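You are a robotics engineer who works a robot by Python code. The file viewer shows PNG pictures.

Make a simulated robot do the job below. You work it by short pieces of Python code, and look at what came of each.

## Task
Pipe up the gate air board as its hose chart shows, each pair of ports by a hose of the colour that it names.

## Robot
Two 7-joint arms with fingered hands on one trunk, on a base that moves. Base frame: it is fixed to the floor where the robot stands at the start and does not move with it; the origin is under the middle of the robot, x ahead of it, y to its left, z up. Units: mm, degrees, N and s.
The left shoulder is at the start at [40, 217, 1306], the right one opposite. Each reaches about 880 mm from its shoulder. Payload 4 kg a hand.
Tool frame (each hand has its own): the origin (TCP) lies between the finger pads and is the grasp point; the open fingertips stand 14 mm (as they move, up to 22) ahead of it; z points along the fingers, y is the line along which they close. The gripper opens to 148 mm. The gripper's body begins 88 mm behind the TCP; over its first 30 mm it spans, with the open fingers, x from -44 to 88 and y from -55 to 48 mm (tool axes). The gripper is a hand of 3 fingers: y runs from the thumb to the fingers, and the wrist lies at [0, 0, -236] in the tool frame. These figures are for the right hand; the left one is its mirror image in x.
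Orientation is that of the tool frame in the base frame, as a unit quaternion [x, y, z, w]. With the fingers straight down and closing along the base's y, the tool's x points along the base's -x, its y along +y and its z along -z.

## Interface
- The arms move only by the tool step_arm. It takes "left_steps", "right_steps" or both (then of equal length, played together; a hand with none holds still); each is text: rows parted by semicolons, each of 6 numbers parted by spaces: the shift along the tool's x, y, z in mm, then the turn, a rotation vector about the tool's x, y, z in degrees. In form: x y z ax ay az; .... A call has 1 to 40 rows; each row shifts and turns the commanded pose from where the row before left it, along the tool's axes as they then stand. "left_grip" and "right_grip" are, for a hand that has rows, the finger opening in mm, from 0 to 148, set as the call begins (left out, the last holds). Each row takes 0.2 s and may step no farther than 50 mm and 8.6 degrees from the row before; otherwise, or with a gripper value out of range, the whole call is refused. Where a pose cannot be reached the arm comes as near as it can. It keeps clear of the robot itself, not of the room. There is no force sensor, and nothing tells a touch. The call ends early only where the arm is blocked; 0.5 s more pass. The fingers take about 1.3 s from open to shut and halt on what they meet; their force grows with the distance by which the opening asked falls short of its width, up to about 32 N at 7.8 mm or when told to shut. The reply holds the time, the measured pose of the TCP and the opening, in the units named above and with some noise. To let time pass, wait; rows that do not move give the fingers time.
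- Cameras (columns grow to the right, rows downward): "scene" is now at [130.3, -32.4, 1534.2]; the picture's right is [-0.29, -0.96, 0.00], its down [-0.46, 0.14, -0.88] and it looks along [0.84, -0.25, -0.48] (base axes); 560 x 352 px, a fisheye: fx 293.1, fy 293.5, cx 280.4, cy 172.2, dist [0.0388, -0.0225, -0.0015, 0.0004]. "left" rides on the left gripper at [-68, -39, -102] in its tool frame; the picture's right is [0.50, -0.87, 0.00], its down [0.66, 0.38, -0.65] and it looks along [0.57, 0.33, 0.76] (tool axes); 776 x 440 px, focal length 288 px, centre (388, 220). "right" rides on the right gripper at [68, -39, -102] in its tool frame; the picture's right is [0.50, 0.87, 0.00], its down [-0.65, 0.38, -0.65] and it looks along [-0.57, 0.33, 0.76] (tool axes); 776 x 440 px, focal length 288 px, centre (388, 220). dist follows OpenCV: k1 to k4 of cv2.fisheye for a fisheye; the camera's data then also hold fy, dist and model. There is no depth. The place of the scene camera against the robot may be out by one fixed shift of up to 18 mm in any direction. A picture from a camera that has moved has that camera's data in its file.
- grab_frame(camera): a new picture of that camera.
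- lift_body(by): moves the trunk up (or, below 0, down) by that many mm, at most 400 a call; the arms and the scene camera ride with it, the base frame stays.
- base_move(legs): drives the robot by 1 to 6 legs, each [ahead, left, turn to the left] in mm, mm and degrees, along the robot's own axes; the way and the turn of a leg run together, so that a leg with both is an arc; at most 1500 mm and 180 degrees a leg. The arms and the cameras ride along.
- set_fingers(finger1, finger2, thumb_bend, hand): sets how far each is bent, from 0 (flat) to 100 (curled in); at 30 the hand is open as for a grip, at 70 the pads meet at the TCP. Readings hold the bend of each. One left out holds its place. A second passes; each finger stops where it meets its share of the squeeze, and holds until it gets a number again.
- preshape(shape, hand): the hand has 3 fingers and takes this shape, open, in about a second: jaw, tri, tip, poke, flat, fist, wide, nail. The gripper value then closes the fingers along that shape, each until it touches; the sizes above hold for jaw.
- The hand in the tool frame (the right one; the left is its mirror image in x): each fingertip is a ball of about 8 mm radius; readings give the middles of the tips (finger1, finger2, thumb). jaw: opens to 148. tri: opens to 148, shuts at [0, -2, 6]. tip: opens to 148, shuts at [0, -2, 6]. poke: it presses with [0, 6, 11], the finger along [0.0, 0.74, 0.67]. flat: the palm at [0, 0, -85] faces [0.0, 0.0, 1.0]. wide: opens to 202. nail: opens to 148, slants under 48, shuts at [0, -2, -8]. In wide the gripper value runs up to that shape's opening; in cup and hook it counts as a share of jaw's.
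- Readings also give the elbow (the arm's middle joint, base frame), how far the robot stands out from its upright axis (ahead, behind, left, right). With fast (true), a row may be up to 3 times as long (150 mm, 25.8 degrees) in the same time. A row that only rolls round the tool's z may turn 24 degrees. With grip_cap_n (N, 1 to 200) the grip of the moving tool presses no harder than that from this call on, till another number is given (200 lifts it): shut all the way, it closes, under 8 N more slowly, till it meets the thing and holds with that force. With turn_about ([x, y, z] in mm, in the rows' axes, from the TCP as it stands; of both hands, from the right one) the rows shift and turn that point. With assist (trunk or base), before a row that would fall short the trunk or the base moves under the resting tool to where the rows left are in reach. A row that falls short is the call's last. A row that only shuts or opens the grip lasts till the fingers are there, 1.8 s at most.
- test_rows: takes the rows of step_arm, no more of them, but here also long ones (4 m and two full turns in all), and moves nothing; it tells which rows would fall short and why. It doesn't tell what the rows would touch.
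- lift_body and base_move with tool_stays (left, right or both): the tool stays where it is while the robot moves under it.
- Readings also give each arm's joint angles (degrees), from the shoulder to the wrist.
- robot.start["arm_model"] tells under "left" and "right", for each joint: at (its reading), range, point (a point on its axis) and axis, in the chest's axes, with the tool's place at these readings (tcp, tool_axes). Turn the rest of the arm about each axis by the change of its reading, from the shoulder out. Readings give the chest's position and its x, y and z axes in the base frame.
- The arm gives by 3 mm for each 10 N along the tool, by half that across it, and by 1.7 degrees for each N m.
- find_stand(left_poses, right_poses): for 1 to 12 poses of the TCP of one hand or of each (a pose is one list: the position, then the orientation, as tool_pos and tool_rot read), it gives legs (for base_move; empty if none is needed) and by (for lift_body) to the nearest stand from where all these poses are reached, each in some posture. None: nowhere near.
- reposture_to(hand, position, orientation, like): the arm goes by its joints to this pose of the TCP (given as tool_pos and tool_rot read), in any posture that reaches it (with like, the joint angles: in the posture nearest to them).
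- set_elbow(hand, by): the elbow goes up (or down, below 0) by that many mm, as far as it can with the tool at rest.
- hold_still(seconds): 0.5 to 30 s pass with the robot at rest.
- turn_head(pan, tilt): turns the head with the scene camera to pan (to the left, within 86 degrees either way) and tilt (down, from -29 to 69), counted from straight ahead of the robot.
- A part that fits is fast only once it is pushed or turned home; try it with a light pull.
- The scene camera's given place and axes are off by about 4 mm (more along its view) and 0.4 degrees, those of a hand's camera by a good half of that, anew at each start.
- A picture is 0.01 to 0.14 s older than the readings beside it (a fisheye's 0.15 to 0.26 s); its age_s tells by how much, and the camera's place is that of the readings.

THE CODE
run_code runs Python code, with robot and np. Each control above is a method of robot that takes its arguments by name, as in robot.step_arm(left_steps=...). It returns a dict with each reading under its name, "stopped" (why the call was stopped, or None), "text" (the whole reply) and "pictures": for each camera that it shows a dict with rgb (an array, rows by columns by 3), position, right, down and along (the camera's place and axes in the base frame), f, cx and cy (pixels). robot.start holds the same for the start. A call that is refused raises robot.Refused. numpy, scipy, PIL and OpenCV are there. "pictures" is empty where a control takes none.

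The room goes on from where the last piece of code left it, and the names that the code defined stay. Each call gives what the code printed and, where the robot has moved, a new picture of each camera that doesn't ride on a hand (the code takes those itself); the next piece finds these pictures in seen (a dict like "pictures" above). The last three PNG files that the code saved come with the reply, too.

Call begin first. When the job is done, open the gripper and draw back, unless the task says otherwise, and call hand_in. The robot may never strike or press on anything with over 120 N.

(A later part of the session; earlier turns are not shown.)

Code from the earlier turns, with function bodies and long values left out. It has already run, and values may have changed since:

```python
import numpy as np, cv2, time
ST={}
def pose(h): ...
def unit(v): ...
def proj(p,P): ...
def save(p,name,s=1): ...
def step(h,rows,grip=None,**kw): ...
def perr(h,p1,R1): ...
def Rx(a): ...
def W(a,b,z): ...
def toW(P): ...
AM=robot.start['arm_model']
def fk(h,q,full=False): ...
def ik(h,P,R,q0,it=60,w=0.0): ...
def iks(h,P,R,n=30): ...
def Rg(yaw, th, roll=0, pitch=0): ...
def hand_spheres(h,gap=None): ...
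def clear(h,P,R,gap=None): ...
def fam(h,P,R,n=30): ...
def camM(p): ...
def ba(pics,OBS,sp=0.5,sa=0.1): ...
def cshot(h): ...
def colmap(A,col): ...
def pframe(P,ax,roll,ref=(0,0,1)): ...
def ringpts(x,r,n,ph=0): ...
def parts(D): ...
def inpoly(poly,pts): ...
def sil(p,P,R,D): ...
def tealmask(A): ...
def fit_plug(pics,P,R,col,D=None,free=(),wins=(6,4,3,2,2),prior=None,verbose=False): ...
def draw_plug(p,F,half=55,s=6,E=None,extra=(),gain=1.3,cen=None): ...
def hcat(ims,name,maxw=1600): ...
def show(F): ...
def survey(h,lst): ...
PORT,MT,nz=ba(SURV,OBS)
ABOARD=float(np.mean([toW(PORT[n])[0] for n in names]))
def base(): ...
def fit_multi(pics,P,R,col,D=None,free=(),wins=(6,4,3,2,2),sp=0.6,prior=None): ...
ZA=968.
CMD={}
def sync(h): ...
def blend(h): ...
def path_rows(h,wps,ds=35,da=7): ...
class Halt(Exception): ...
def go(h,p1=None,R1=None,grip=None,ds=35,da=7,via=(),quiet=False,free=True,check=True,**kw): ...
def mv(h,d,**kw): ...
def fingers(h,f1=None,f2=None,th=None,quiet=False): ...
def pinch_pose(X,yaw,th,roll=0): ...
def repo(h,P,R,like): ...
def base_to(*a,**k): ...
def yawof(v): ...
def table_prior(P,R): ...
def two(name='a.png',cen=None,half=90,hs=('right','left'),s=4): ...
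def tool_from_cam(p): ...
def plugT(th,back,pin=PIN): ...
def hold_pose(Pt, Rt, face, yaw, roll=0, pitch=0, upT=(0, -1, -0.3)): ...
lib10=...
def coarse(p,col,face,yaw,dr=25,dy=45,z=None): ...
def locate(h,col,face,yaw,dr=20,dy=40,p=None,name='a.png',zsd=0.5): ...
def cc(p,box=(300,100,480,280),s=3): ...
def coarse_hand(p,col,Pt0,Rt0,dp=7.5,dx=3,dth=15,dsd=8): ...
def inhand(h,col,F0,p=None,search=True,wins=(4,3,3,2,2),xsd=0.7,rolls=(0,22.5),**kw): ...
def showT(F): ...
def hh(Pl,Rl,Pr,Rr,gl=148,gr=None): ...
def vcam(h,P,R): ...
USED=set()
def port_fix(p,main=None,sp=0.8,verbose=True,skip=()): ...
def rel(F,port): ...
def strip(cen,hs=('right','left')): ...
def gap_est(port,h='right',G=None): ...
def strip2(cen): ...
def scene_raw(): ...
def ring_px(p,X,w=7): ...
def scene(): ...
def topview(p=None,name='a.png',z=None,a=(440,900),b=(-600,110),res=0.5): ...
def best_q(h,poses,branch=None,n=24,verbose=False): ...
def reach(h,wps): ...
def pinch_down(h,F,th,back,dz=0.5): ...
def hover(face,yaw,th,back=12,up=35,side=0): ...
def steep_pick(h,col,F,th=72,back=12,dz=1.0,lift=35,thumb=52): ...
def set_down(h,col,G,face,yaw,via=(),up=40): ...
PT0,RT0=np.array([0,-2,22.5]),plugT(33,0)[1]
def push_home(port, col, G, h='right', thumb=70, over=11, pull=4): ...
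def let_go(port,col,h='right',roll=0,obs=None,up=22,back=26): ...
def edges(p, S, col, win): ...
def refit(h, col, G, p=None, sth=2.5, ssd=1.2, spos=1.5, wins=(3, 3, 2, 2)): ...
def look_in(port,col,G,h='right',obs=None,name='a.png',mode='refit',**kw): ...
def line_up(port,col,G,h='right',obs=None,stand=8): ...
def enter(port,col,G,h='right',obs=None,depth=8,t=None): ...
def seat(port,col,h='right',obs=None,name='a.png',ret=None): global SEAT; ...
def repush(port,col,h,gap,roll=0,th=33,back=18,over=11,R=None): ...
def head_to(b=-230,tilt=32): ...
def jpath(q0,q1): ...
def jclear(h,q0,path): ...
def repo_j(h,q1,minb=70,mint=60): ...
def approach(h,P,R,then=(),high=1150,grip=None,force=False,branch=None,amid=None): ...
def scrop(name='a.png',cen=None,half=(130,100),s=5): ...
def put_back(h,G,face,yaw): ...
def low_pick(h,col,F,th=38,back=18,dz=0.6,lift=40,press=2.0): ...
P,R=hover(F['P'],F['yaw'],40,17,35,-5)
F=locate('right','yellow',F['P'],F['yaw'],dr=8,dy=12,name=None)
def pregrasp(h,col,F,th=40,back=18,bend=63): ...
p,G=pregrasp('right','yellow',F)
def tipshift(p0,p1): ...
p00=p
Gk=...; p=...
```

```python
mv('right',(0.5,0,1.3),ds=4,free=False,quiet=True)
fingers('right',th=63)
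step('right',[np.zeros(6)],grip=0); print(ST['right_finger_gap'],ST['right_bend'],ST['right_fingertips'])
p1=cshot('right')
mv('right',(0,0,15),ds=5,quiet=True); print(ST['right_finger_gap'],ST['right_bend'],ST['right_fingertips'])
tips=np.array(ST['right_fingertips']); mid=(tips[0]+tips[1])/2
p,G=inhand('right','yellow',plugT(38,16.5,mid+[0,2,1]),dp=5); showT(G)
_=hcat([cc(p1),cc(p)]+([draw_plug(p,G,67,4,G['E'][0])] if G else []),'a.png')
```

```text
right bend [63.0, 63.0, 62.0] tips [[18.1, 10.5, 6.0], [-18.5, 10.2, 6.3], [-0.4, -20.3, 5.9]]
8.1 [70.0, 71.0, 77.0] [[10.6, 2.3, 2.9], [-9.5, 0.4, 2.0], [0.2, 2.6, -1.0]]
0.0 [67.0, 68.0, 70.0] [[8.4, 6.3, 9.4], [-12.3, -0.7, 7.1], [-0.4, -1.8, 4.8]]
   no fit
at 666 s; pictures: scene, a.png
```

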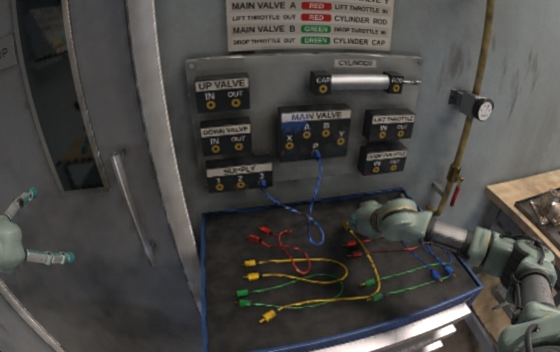

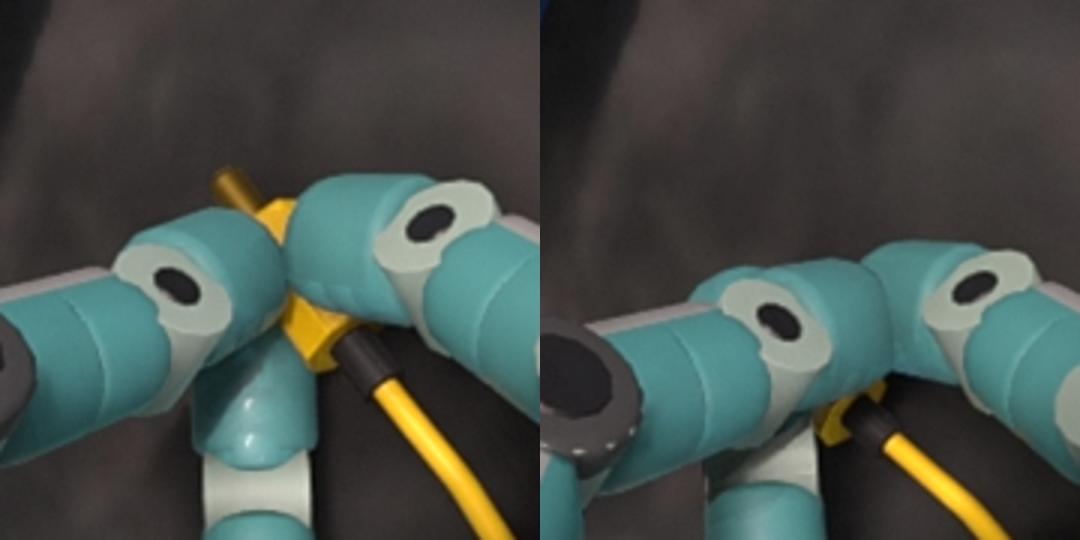

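```python
lib22=r'''
ZTIP=968.3
def low_pick(h,col,F,th=40,back=19,dz=0.5,lift=15,num=72,pre=63):
    fingers(h,pre,pre,57,quiet=True)
    y=np.mean([t[1] for t in ST[h+'_fingertips'][:2]]); y=0.5*y+0.5*(11.5-(pre-62)*0.85)
    def pp(F):
        X=F['P']-F['R'][:,0]*back; X[2]=ZTIP+dz; R=Rg(F['yaw'],th); return X-R@np.array([0,y,5.9]),R
    P,R=pp(F)
    go(h,P+[0,0,14],R,ds=12,quiet=True)
    go(h,P+[0,0,7],R,ds=12,quiet=True)
    p=cshot(h); Pw,Rw=tool_from_cam(p)
    try:
        F2=locate(h,col,F['P'],F['yaw'],dr=3,dy=6,p=p,name=None,zsd=1.0)
        if F2['n']>35 and np.linalg.norm(F2['P']-F['P'])<5:
            F=dict(F2); off=CMD[h][0]-Pw; off[2]=0; F['P']=F['P']+0.7*off
            P,R=pp(F)
    except Halt: pass
    go(h,P,R,ds=4,free=False)
    fingers(h,num,num)
    mv(h,(0,0,lift),ds=8,quiet=True)
    fingers(h,th=62,quiet=True)
    tips=np.array(ST[h+'_fingertips']); mid=(tips[0]+tips[1])/2
    p,G=inhand(h,col,plugT(th,back-1.5,mid+[0,2,1.5]),dp=5); showT(G)
    if G is None: save(p,'b.png',1.5); raise Halt('no in-hand fit')
    draw_plug(p,G,60,4,G['E'][0]).save('b.png')
    return G
'''
open('lib22.py','w').write(lib22); exec(lib22)
fingers('right',58,58,55)
mv('right',(0,0,18),quiet=True)
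F=locate('right','yellow',F['P'],F['yaw'],dr=14,dy=30,name=None)
G=low_pick('right','yellow',F)
```

```text
right bend [57.0, 55.0, 55.0] tips [[26.8, 16.0, 6.2], [-31.5, 18.6, 4.9], [-0.3, -36.0, 6.3]]
no fit 0.11039884239986408 [ 776.88 -327.67  968.  ] -32.35844719729022
Traceback (most recent call last):
  File "code98", line 32, in <module>
    F=locate('right','yellow',F['P'],F['yaw'],dr=14,dy=30,name=None)
ValueError: unknown file extension:
at 671 s; pictures: scene
```

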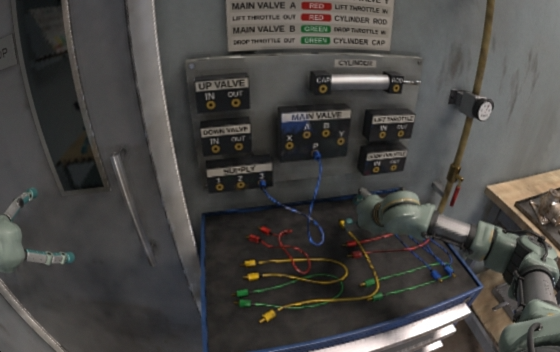

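```python
lib10=lib10.replace("save(p,name,2)","save(p,'nofit.png',1.5)"); exec(lib10); open('lib10.py','w').write(lib10)
P,R=hover(W(790,-312,ZA),20,40,17,30,-5)
go('right',P,R)
F=locate('right','yellow',W(790,-312,ZA),20,dr=25,dy=40,name='a.png')
```

```text
right at [ 779.72 -322.6  1009.9 ] err [ 1.36 -1.04 -0.77] [-0.17 -0.08  0.11] q [  48.   68.  -59.   94.   68.  -40. -147.] elb [ 359. -506. 1209.]
score 1.55 face [ 798.21 -306.15  967.87] yaw 10.8 pitch -0.3 n 85 28 med 0.10 inl 0.80 sd [0.08 0.13 0.16 0.68 0.42 0.39]
at 673 s; pictures: scene, a.png
```

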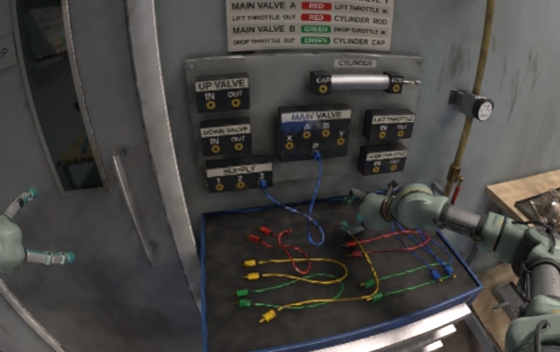

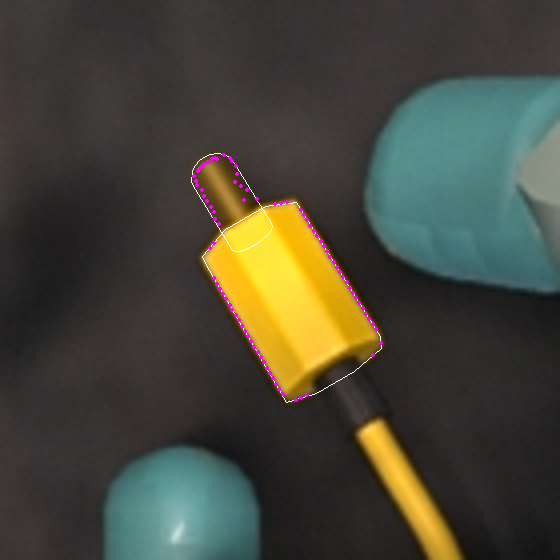

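```python
G=low_pick('right','yellow',F)
```

```text
score 1.54 face [ 797.97 -305.87  967.45] yaw 11.2 pitch -0.1 n 73 28 med 0.19 inl 0.90 sd [0.11 0.22 0.27 1.55 0.41 0.38]
right at [ 782.2  -308.91  980.2 ] err [ 0.73  0.56 -0.34] [-0.2   0.31 -0.35] q [  44.   63.  -56.   96.   50.  -48. -124.] elb [ 367. -490. 1178.]
right bend [66.0, 67.0, 56.0] tips [[14.5, 4.1, 8.3], [-12.7, 3.3, 6.8], [-0.3, -34.5, 6.2]]
   in tool: face [ 0.59 -8.08 22.26] tip [  0.56 -17.59  32.53] theta 42.8 side -0.1 pinch [-18.79  -0.45   1.31] n 50 23 med 0.20 sd [0.17 0.33 0.39 1.32 0.64 0.48]
at 680 s; pictures: scene, b.png
```

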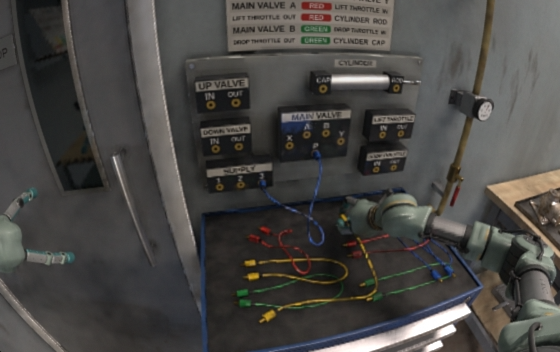

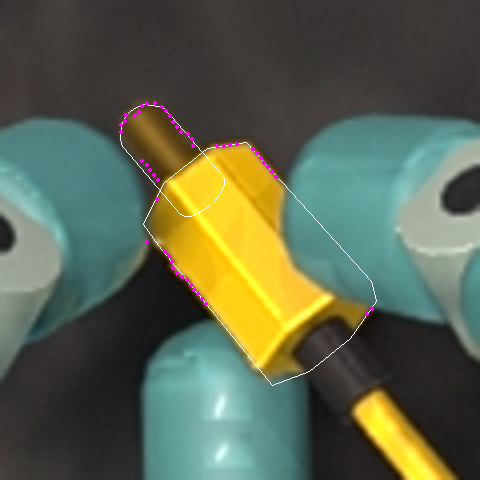

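```python
lib23=r'''
def thumb_for(G,hgt=14.5):
    a=G['Rt'][:,0]; u=unit(np.cross(a,[1,0,0])); u=u if u[1]<0 else -u
    for b in np.arange(60,71,0.25):
        t=np.array([0,-(22.5-1.7*(b-62)),5.9])-G['Pt']; d=t-a*(t@a)
        if np.linalg.norm(d)<hgt: break
    return float(min(b,70)),float(t@a+7.5)
def to_port(h,col,G,port,roll=0,via=(),obs=None,stand=26):
    P,R=hold_pose(G['Pt'],G['Rt'],PORT[port]+W(-14-stand,0,0),0,roll)
    wps=[hold_pose(G['Pt'],G['Rt'],f,y,r) for f,y,r in via]
    t=reach(h,wps+[(P,R),(P+W(stand+24,0,0),R)])
    if not t.startswith('every'): raise Halt(t)
    go(h,P,R,via=wps,ds=25,da=5)
    G2=look_in(port,col,G,h,obs,name=None,mode='search')
    return G2
def push_home(port,col,G,h='right',over=10,pull=3):
    b,env=thumb_for(G); print('  thumb',b,'envelope ahead of face %.1f'%env)
    fingers(h,th=b)
    rem=14-G['t'][0]-0.7; e0=min(0,toW(perr(h,*CMD[h])[0])[0])
    ims=[]
    for d in(rem+e0+over-5,5):
        mv(h,(d,0,0),ds=2.5,free=False); ims.append(strip(PORT[port]+W(-10,0,0),(h,)))
    e1=toW(perr(h,*CMD[h])[0])[0]; print(ST[h+'_fingertips'])
    mv(h,(e1-2-pull,0,0),ds=3,free=False,quiet=True); e2=toW(perr(h,*CMD[h])[0])[0]
    ims.append(strip(PORT[port]+W(-10,0,0),(h,)))
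    mv(h,(pull,0,0),ds=3,free=False,quiet=True)
    print('  push yield %.1f, pull yield %.1f'%(e1,e2))
    return ims
def let_go(port,col,h='right',roll=0,obs=None,up=22,back=26):
    fingers(h,61,61,quiet=True)
    u=Rx(roll)@np.array([0,0,1.])
    mv(h,np.array([-5,0,0])+5*u,ds=4,free=False,quiet=True)
    mv(h,np.array([-back+5,0,0])+(up-5)*u,ds=10,quiet=True)
    fingers(h,58,58,57,quiet=True)
    USED.add(port)
    return seat(port,col,h,obs,name=None)
'''
open('lib23.py','w').write(lib23); exec(lib23)
G=to_port('right','yellow',G,'X',0,via=[(W(730,-310,1110),5,0),(W(730,-200,1230),0,0)])
G2,ims=line_up('X','yellow',G,stand=9)
_=hcat(ims,'a.png')
```

```text
right at [ 785.43 -156.8  1214.1 ] err [-1.3   1.03  0.21] [-0.04 -0.1   0.16] q [  79.   43.  -59.  106.   81. -113.  -84.] elb [ 489. -387. 1262.]
   rings [('UIN', 9.74, 59), ('UOUT', 9.61, 54), ('X', 9.78, 60)] cam fix [-0.82 -0.99  0.52]
   in tool: face [ 1.09 -9.26 21.04] tip [  1.42 -19.32  30.77] theta 45.9 side 1.3 pinch [-18.69  -0.31   0.65] n 44 19 med 0.09 sd [0.2  0.27 0.38 1.4  0.7  0.43]
   tip-port [-27.17   1.14   2.02] yaw -1.2 pitch 3.2
   rings [('UIN', 9.76, 45), ('UOUT', 9.57, 60), ('X', 9.66, 44), ('A', 9.5, 60)] cam fix [-0.99 -1.19  0.55]
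   tip-port [-8.38 -0.95  0.48] yaw -0.1 pitch 0.1
at 687 s; pictures: scene, a.png
```

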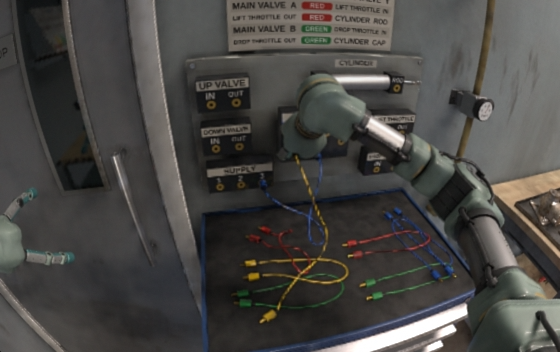

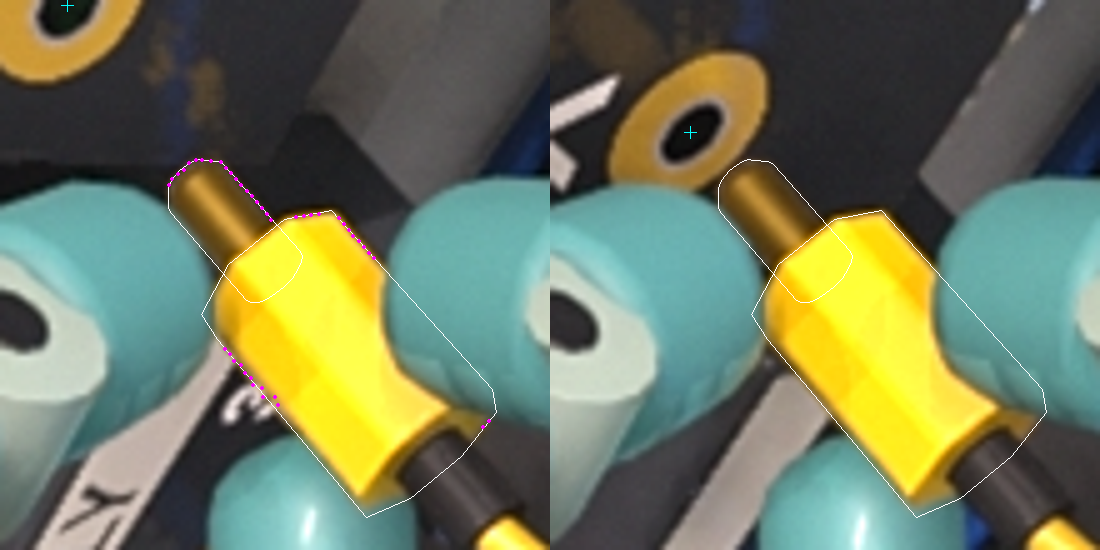

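```python
G3=enter('X','yellow',G2,depth=7)
_=hcat(G3['ims'],'a.png'); print(ST['right_fingertips'],thumb_for(G3))
```

```text
right at [ 818.76 -157.94 1213.5 ] err [-1.68  0.65  0.06] [-0.06 -0.09 -0.03] q [  80.   40.  -58.   94.   81. -108.  -94.] elb [ 500. -369. 1268.]
   rings [('UIN', 10.24, 46), ('UOUT', 9.81, 60), ('A', 9.72, 60)] cam fix [ 0.57 -0.05  0.65]
   tip-port [ 5.61 -0.6   0.83] yaw -0.1 pitch 0.1
[[13.6, 5.2, 7.7], [-13.0, 4.1, 7.9], [-0.2, -23.0, 5.8]] (67.0, 0.35481794381377796)
at 690 s; pictures: scene, a.png
```

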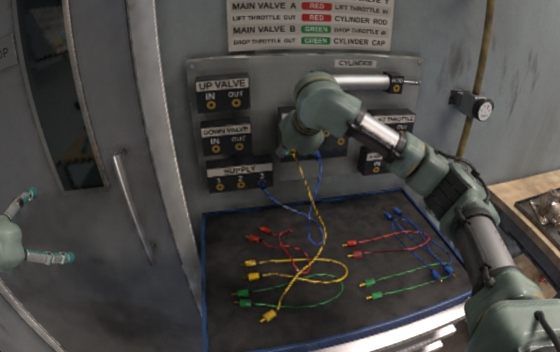

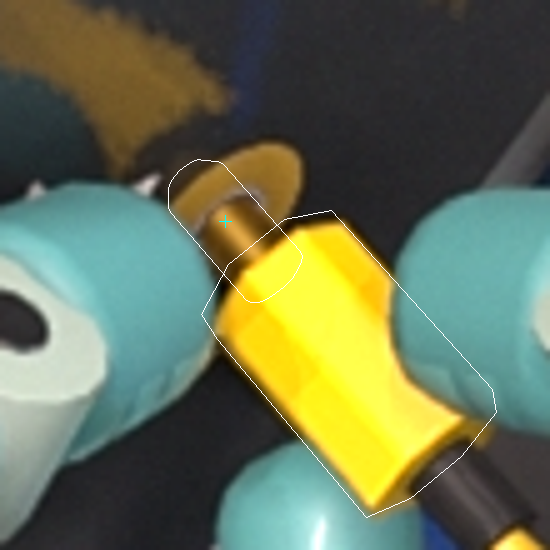

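```python
ims=push_home('X','yellow',G3,over=11)
ims2=let_go('X','yellow',roll=0)
_=hcat(ims+ims2,'a.png')
```

```text
thumb 67.0 envelope ahead of face 0.4
right bend [66.0, 66.0, 67.0] tips [[13.6, 5.2, 7.7], [-13.0, 4.1, 7.9], [-1.0, -14.5, 5.4]]
right at [ 826.21 -158.95 1214.7 ] err [-6.49 -0.37  1.26] [0.07 0.08 0.1 ] q [  80.   39.  -58.   91.   80. -107.  -97.] elb [ 502. -363. 1268.]
right at [ 829.76 -158.19 1216.4 ] err [-7.94  0.39  2.96] [0.07 0.08 0.1 ] q [  80.   38.  -58.   90.   80. -106.  -98.] elb [ 502. -357. 1269.]
[[14.2, 7.8, 9.3], [-13.4, 7.4, 7.5], [0.0, -12.3, 5.7]]
  push yield -8.5, pull yield -0.6
  seat X right [-6.47 -0.31 -0.17] coarse 4.0 n 53 med 0.06 ['UIN', 'UOUT', 'A']
at 703 s; pictures: scene, a.png
```

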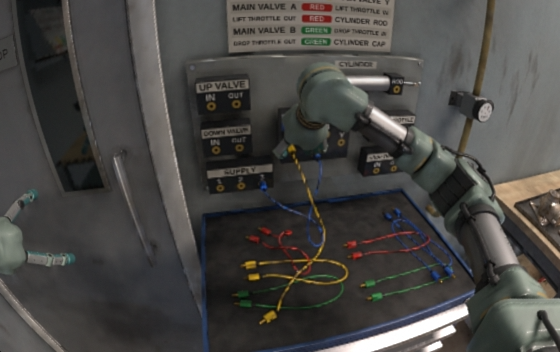

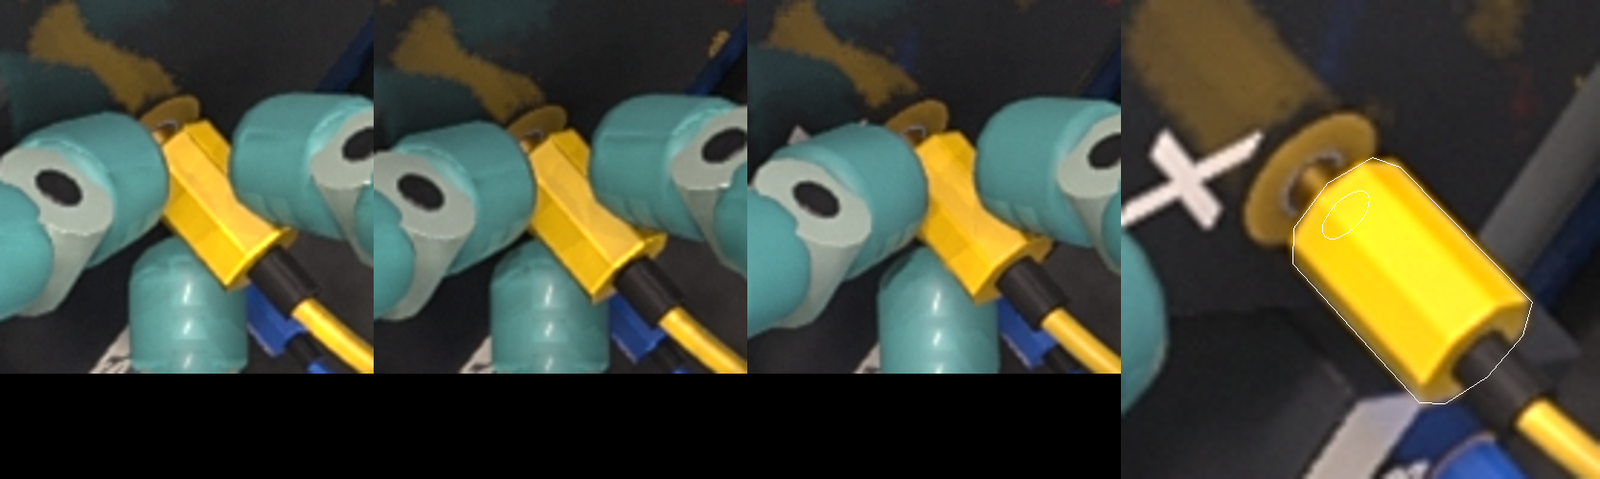

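```python
ims=repush('X','yellow','right',6.3,roll=0,th=28,back=19)
ims2=let_go('X','yellow',roll=0); _=hcat(ims+ims2,'a.png')
```

```text
right bend [68.0, 69.0, 62.0] tips [[13.0, 4.1, 3.1], [-13.0, 3.2, 3.5], [0.2, -22.1, 6.0]]
right at [ 822.16 -158.27 1215.  ] err [-7.64  0.3   0.96] [-0.22  0.18 -0.04] q [ 70.  43. -57. 105.  55. -98. -91.] elb [ 482. -386. 1230.]
[[13.0, 6.2, 2.9], [-12.4, 4.8, 2.9], [0.3, -10.0, 6.1]]
right at [ 828.36 -158.5  1215.4 ] err [-9.44  0.08  1.36] [-0.14  0.24  0.  ] q [ 71.  42. -57. 103.  55. -96. -93.] elb [ 488. -381. 1232.]
[[13.8, 5.6, 2.4], [-12.4, 4.8, 2.9], [0.3, -10.0, 6.1]]
  seat X right [-6.63 -0.38 -0.14] coarse 4.0 n 48 med 0.07 ['UOUT', 'DIN', 'DOUT', 'A']
at 719 s; pictures: scene, a.png
```

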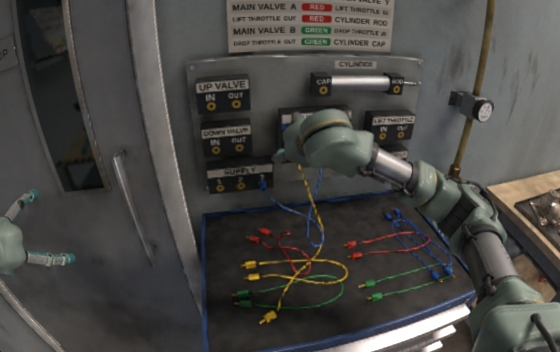

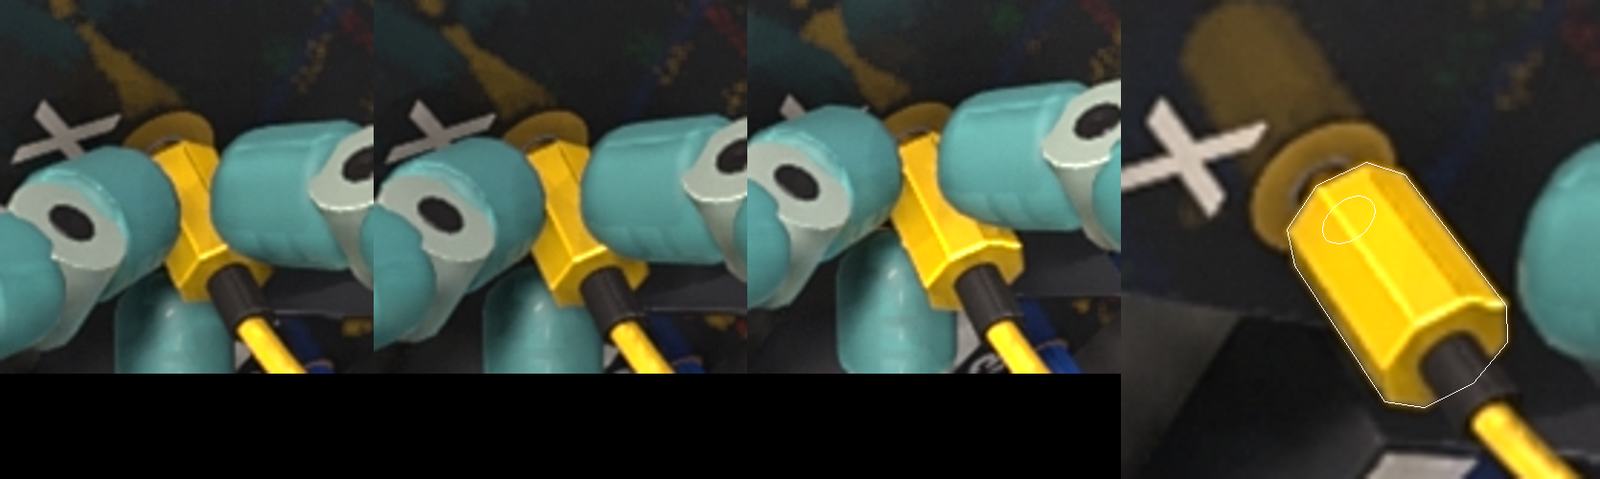

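```python
lib24=r'''
def dither(h,adv,r=2.0,turns=1,n=8,drop=0,roll=0):
    P0,R=CMD[h]; N=n*turns; wps=[]; u=Rx(roll)@np.array([0,0,1.])
    for i in range(1,N+1):
        a=2*np.pi*i/n; f=min(1,i/(0.5*N))
        wps.append((P0+W(adv*f,r*np.sin(a),r*np.cos(a))-W(*(u*drop*f)),R))
    Pe=P0+W(adv,0,0)-W(*(u*drop))
    return go(h,Pe,R,via=wps,ds=8,free=False,check=False,quiet=True)
def gapnow(port,col,h):
    ims=seat(port,col,h,name=None); e=toW(perr(h,*CMD[h])[0]); print('     yield',e,ST[h+'_fingertips'])
    return (-toW(SEAT[0]['P']-PORT[port])[0] if SEAT else None),ims[0].resize((400,400))
def repinch(port,col,h,gap,roll=0,th=28,back=20,num=75):
    R=Rg(0,th,roll); u=Rx(roll)@np.array([0,0,1.])
    P=PORT[port]+W(-gap-back,0,0)-R@np.array([0,6.5,5.5])-W(*(0.7*u))
    fingers(h,62,62,62 if gap>3 else 66,quiet=True)
    go(h,P+W(*(12*u))+W(-4,0,0),R,ds=10,quiet=True)
    go(h,P,R,ds=5,quiet=True)
    fingers(h,num,num)
    fingers(h,th=68,quiet=True)
'''
open('lib24.py','w').write(lib24); exec(lib24)
USED.add('X')
repinch('X','yellow','right',6.5)
g,im=gapnow('X','yellow','right'); ims=[im]
for adv in(7,3,3):
    dither('right',adv,r=2.0,turns=2)
    g,im=gapnow('X','yellow','right'); ims.append(im)
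    if g is not None and g<1.5: break
_=hcat(ims,'a.png')
```

```text
right bend [67.0, 67.0, 62.0] tips [[13.3, 4.7, 5.2], [-12.6, 3.6, 6.2], [-0.3, -22.6, 6.4]]
     yield [-1.93 -0.27 -0.37] [[13.0, 6.4, 5.5], [-12.8, 5.7, 5.4], [-0.6, -10.6, 4.4]]
  seat X right [-3.86  0.18  0.16] coarse 1.0 n 14 med 0.13 ['UIN', 'UOUT', 'A']
     yield [-4.41  0.28  0.33] [[13.2, 7.3, 6.3], [-13.1, 7.4, 6.1], [0.6, -11.4, 7.5]]
  seat X right [0.16 0.02 0.  ] coarse 1.0 n 13 med 0.16 ['UIN', 'UOUT', 'A']
     yield [-3.7  -0.53 -1.27] [[13.2, 7.3, 6.3], [-13.1, 7.4, 6.1], [0.6, -11.4, 7.5]]
at 733 s; pictures: scene, a.png
```

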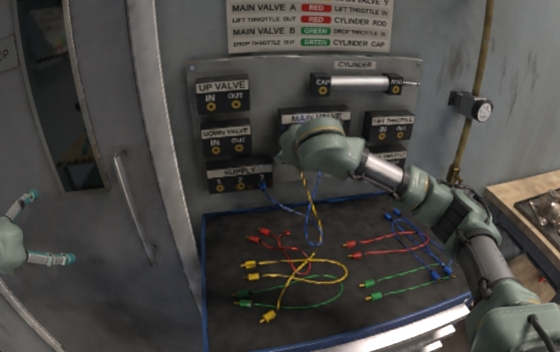

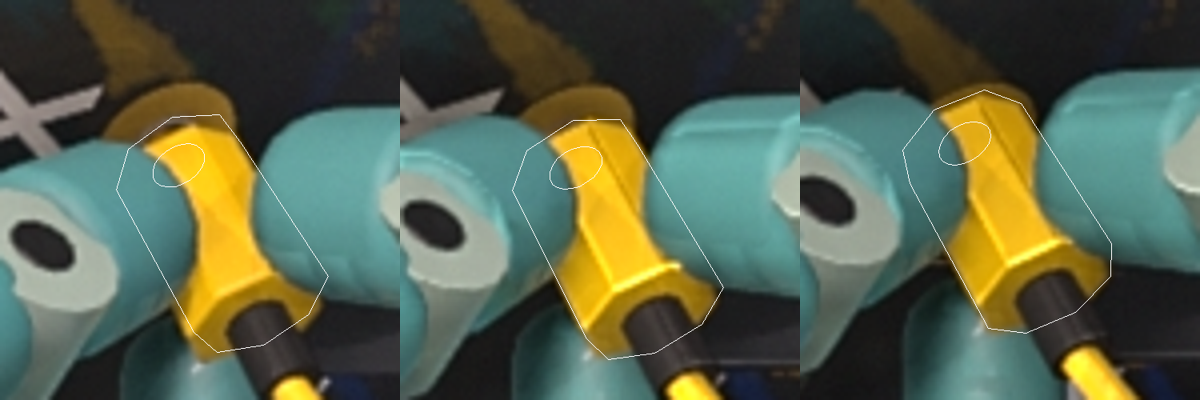

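```python
dither('right',3,r=1.5,turns=1)
e1=toW(perr('right',*CMD['right'])[0])[0]
mv('right',(e1-2-5,0,0),ds=3,free=False); im=strip(PORT['X']+W(-10,0,0),('right',))
mv('right',(5,0,0),ds=3,free=False,quiet=True)
ims2=let_go('X','yellow',roll=0); _=hcat([im]+ims2,'a.png')
```

```text
right at [ 824.03 -160.01 1210.2 ] err [ 3.46 -1.63 -1.87] [ 0.2  -0.19 -0.04] q [ 70.  43. -57. 106.  55. -97. -90.] elb [ 478. -387. 1225.]
  seat X right [-0.8  -0.18 -0.06] coarse 0.0 n 37 med 0.09 ['DOUT', 'A']
at 743 s; pictures: scene, a.png
```

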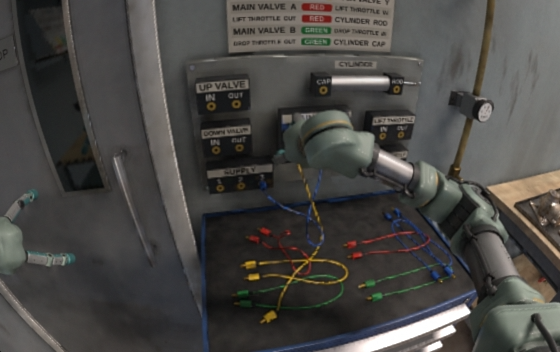

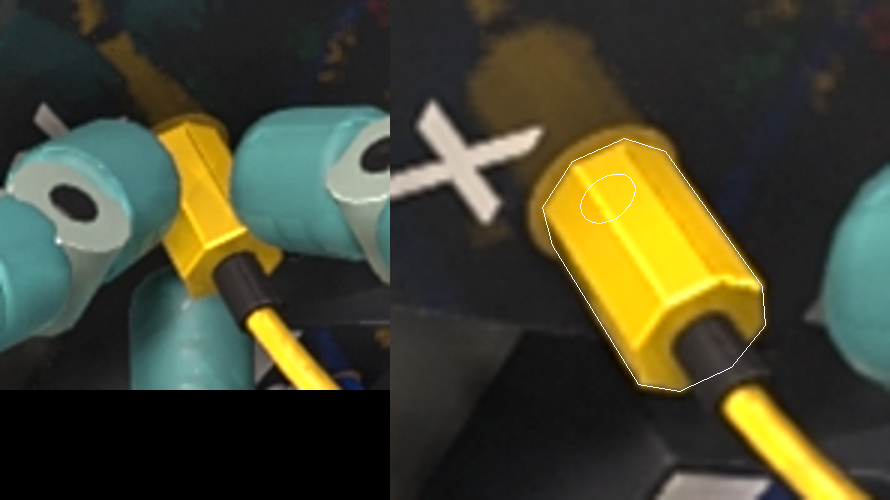

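```python
import inspect, os
h='right'
print(toW(CMD[h][0]))
mv(h,(-60,0,20),ds=15)
go(h,W(620,-420,1280),None)
p=scene(); save(p,'b.png',2.5); topview(p)
```

```text
[ 799.79 -158.45 1233.9 ]
right at [ 739.84 -158.41 1253.8 ] err [ 0.05  0.04 -0.1 ] [ 0.28 -0.18  0.04] q [  74.   47.  -56.  124.   72. -119.  -74.] elb [ 471. -407. 1250.]
right at [ 620.61 -420.3  1279.4 ] err [ 0.61 -0.3  -0.6 ] [ 0.19  0.16 -0.01] q [  62.  106.  -50.  131.   74.  -57. -110.] elb [ 173. -568. 1357.]
at 747 s; pictures: scene, b.png, a.png
```

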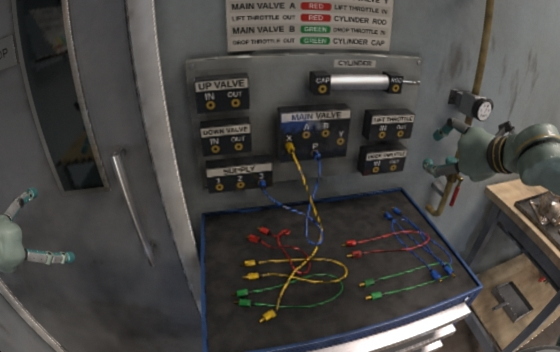

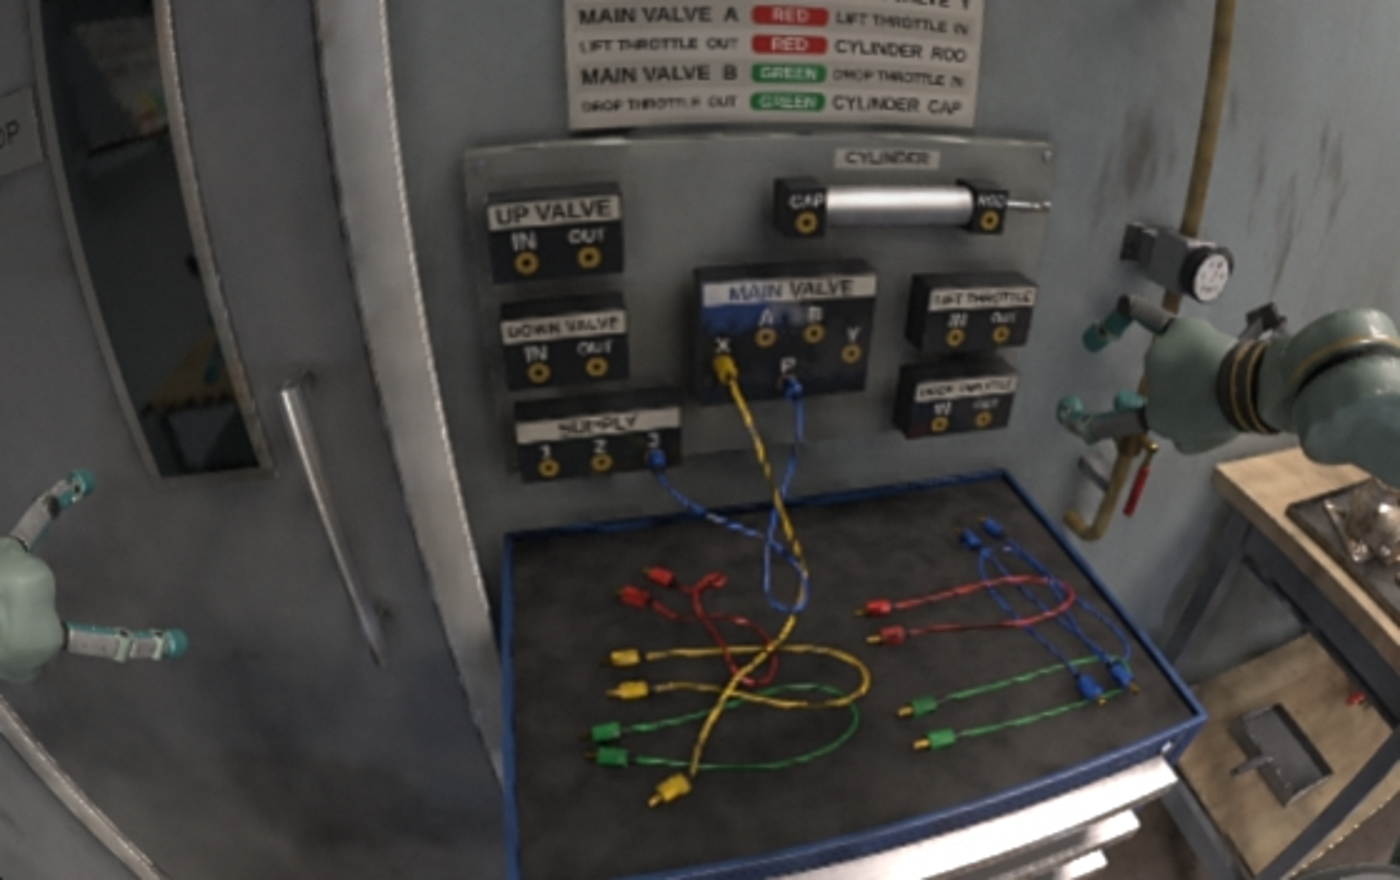

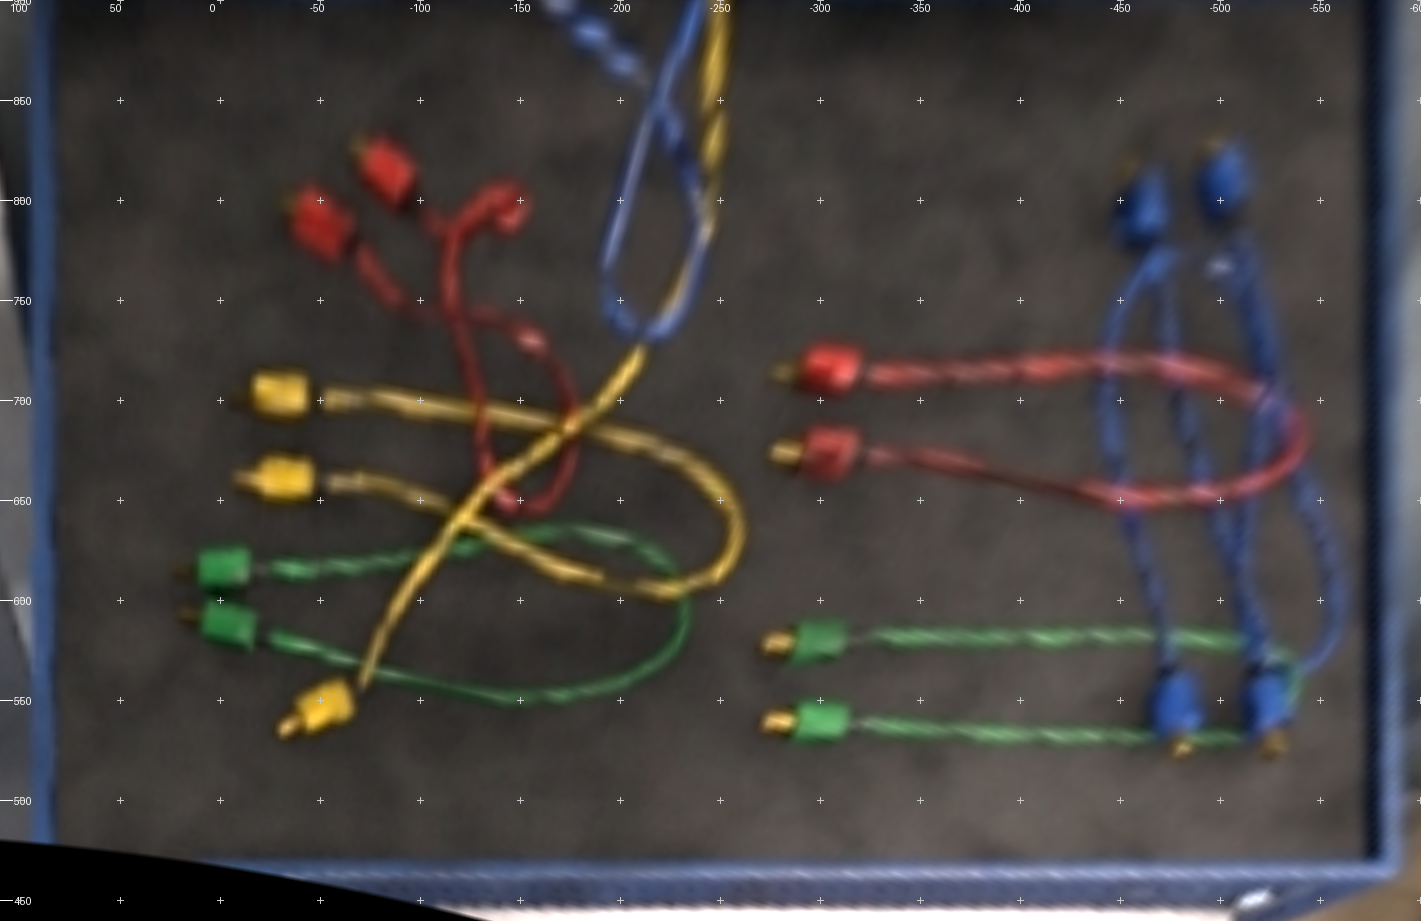

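```python
h='right'
f0=W(808,-460,ZA)
P,R=hover(f0,5,72,12,40)
print(clear(h,P,R,30), reach(h,[(W(700,-440,1150),R),(P,R),(P-[0,0,40],R)]))
P2,R2=hover(W(800,-370,ZA),10,40,19,0)
print(reach(h,[(W(700,-440,1150),R),(P,R),(P2,R2)]))
P3,R3=hold_pose(PT0,RT0,PORT['S2'],0,0)
print(reach(h,[(P2,R2),(W(620,-300,1150),R2),(W(640,-30,1130),R3),(P3,R3)]))
P3,R3=hold_pose(PT0,RT0,PORT['S1'],0,0)
print(reach(h,[(P2,R2),(W(620,-300,1150),R2),(W(640,-30,1130),R3),(P3,R3)]))
print(AM['right']['range'])
```

```text
{'board': -0.6, 'table': 39.5} every row is in reach
right fingertips at the last pose, as now bent (base frame): [[882.0, -309.0, 966.0], [865.0, -255.0, 966.0], [919.0, -268.0, 982.0]]
every row is in reach
right fingertips at the last pose, as now bent (base frame): [[852.0, -225.0, 964.0], [831.0, -174.0, 964.0], [871.0, -187.0, 1002.0]]
every row is in reach
right fingertips at the last pose, as now bent (base frame): [[819.0, 118.0, 1098.0], [807.0, 172.0, 1098.0], [839.0, 151.0, 1140.0]]
every row is in reach
right fingertips at the last pose, as now bent (base frame): [[807.0, 171.0, 1098.0], [795.0, 226.0, 1098.0], [828.0, 205.0, 1140.0]]
[[-66.0, 170.0], [-23.0, 147.0], [-147.0, 147.0], [2.0, 144.0], [-164.0, 164.0], [-164.0, 164.0], [-172.0, 172.0]]
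at 747 s; pictures: scene
```

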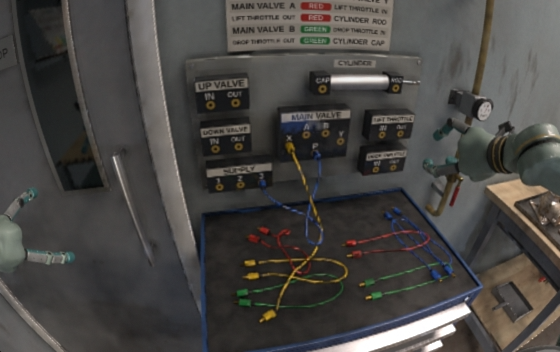

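```python
print(ABOARD)
def spheres(h,P,R,gap=None):
    S=hand_spheres(h,gap); X=toW(S[:,:3]@R.T+P); return np.c_[X,S[:,3]]
def front(h,P,R,gap=30):
    S=spheres(h,P,R,gap); hi=S[S[:,2]+S[:,3]>1070]; lo=S[S[:,2]+S[:,3]<=1070]
    return dict(hi=round(float((hi[:,0]+hi[:,3]).max()),1),lo=round(float((lo[:,0]+lo[:,3]).max()),1) if len(lo) else None)
for th in (60,65,72):
    P,R=hover(f0,5,th,12,40); print(th,front(h,P,R),front(h,P-[0,0,40],R))
P,R=hover(f0,5,62,12,40)
go(h,P,R,via=[(W(700,-440,1150),R)])
F=locate(h,'blue',f0,5,dr=15,dy=25,name='b.png'); save(F['pic'],'a.png',2)
```

```text
848.5388109695409
60 {'hi': 835.7, 'lo': 841.8} {'hi': 810.8, 'lo': 841.8}
65 {'hi': 841.5, 'lo': 844.8} {'hi': 821.7, 'lo': 844.8}
72 {'hi': 849.2, 'lo': 848.6} {'hi': 837.0, 'lo': 849.2}
right at [ 805.09 -459.98 1019.1 ] err [1.74 0.43 0.4 ] [ 0.08 -0.16  0.47] q [  58.   58.  -44.   61.   90.  -81. -157.] elb [ 409. -471. 1209.]
score 1.51 face [ 802.43 -455.13  967.95] yaw 17.4 pitch -0.1 n 62 29 med 0.16 inl 0.77 sd [0.1  0.12 0.17 1.88 0.49 0.35]
at 751 s; pictures: scene, b.png, a.png
```

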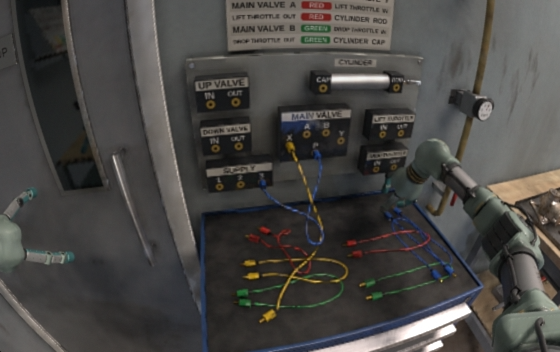

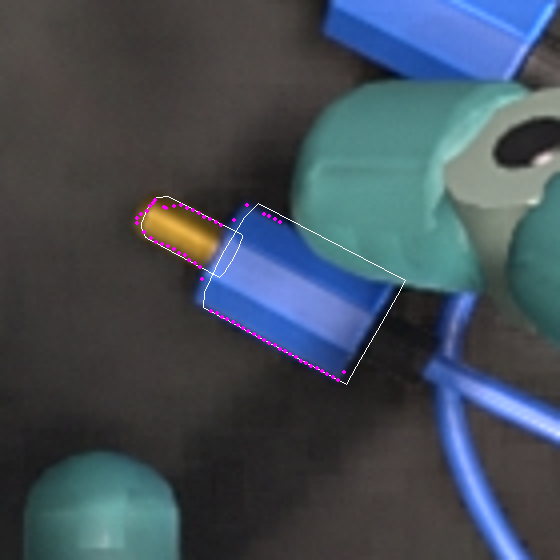

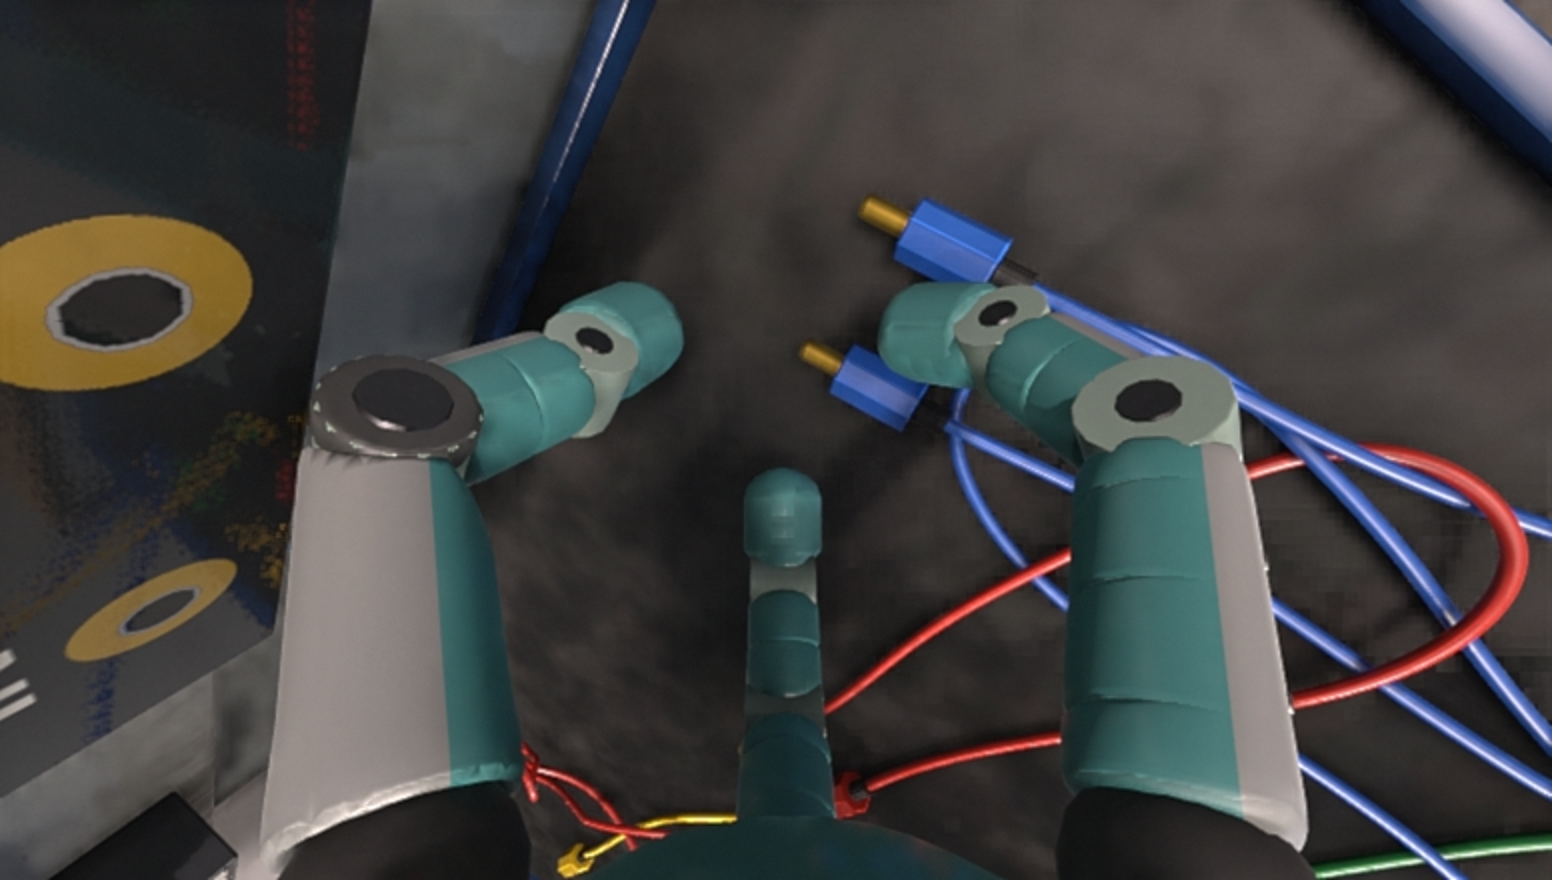

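```python
G=steep_pick(h,'blue',F,th=66,back=12,dz=1,lift=30)
```

```text
(off by [1.55 1.09 3.74] [ 0.35 -0.81 -1.97] : resync)
Traceback (most recent call last):
  File "code117", line 1, in <module>
    G=steep_pick(h,'blue',F,th=66,back=12,dz=1,lift=30)
Halt: right hand would fall short: row 1, 2, 4 (row 1: joint 7 at its end (1 is at the shoulder); short by 3.0 mm and 0.0 degrees; another posture of the arm reaches the last pose; with assist the robot looks for a place from which the rows are in reach)
right fingertips at the last pose, as now bent (base frame): [[881.0, -298.0, 968.0], [860.0, -264.0, 968.0], [912.0, -257.0, 989.0]]
at 753 s; pictures: scene
```

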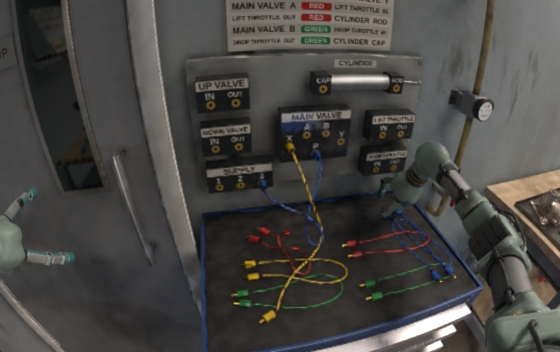

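```python
print(ST['right_joint angles'],toW(ST['right_elbow']))
P,R=hover(F['P'],10,60,12,50)
go(h,P,R)
Pp,Rp=pinch_down(h,F,66,12,1)
for q in sorted(iks(h,Pp,Rp,30),key=lambda q:(q[5]>0,q[2]))[::2]: print(q.round(),toW(fk(h,q,True)[2][3]).round())
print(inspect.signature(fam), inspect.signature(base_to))
```

```text
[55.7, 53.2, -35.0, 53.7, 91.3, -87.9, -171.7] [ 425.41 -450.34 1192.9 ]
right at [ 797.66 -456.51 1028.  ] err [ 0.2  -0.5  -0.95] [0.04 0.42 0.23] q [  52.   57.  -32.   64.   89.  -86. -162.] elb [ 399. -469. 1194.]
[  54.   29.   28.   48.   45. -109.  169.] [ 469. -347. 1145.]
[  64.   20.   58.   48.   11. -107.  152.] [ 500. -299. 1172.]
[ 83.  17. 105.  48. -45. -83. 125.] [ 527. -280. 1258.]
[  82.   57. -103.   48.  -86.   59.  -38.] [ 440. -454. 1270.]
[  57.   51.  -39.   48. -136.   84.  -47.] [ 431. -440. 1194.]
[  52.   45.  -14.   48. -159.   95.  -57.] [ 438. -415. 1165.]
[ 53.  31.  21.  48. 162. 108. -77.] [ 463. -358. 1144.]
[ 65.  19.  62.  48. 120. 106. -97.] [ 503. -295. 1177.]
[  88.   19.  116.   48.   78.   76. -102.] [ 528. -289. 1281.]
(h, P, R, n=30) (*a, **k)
at 754 s; pictures: scene
```

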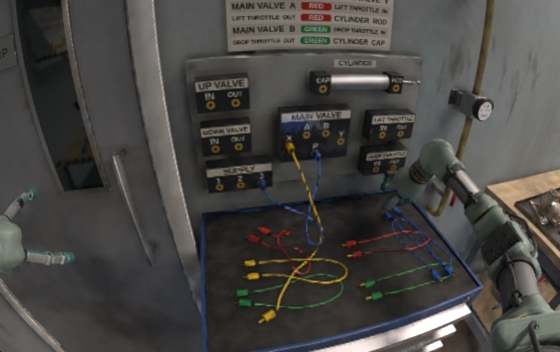

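```python
go(h,W(660,-350,1150),Rg(0,45),via=[(W(740,-440,1060),None)])
base_to(95,-180,10)
print(toW(CMD['left'][0]),toW(CMD['right'][0]))
Pp,Rp=pinch_down(h,F,66,12,1)
Ps,Rs=hover(W(800,-370,ZA),15,66,12,0)
t=reach(h,[(Pp+[0,0,60],Rp),(Pp,Rp),(Ps,Rs)]); print(t[:200])
q,e=ik(h,Pp,Rp,ST['right_joint angles']); print(q,e)
head_to(-300)
```

```text
right at [ 659.86 -352.62 1149.5 ] err [-0.14 -2.62 -0.5 ] [-0.12  0.02 -0.15] q [  38.   81.  -29.  127.   79.  -88. -100.] elb [ 299. -547. 1263.]
base [  93.47 -182.24    9.78] None
[ 600.87  211.05 1199.7 ] [ 658.35 -529.16 1150.5 ]
every row is in reach
right fingertips at the last pose, as now bent (base frame): [[860.0, -215.0, 968.0], [841.0, -180.0, 967.0], [893.0, -175.0, 989.0]]
[  52.61   42.54  -39.15   72.36   82.09  -93.25 -145.42] 0.0634351282074636
at 759 s; pictures: scene
```

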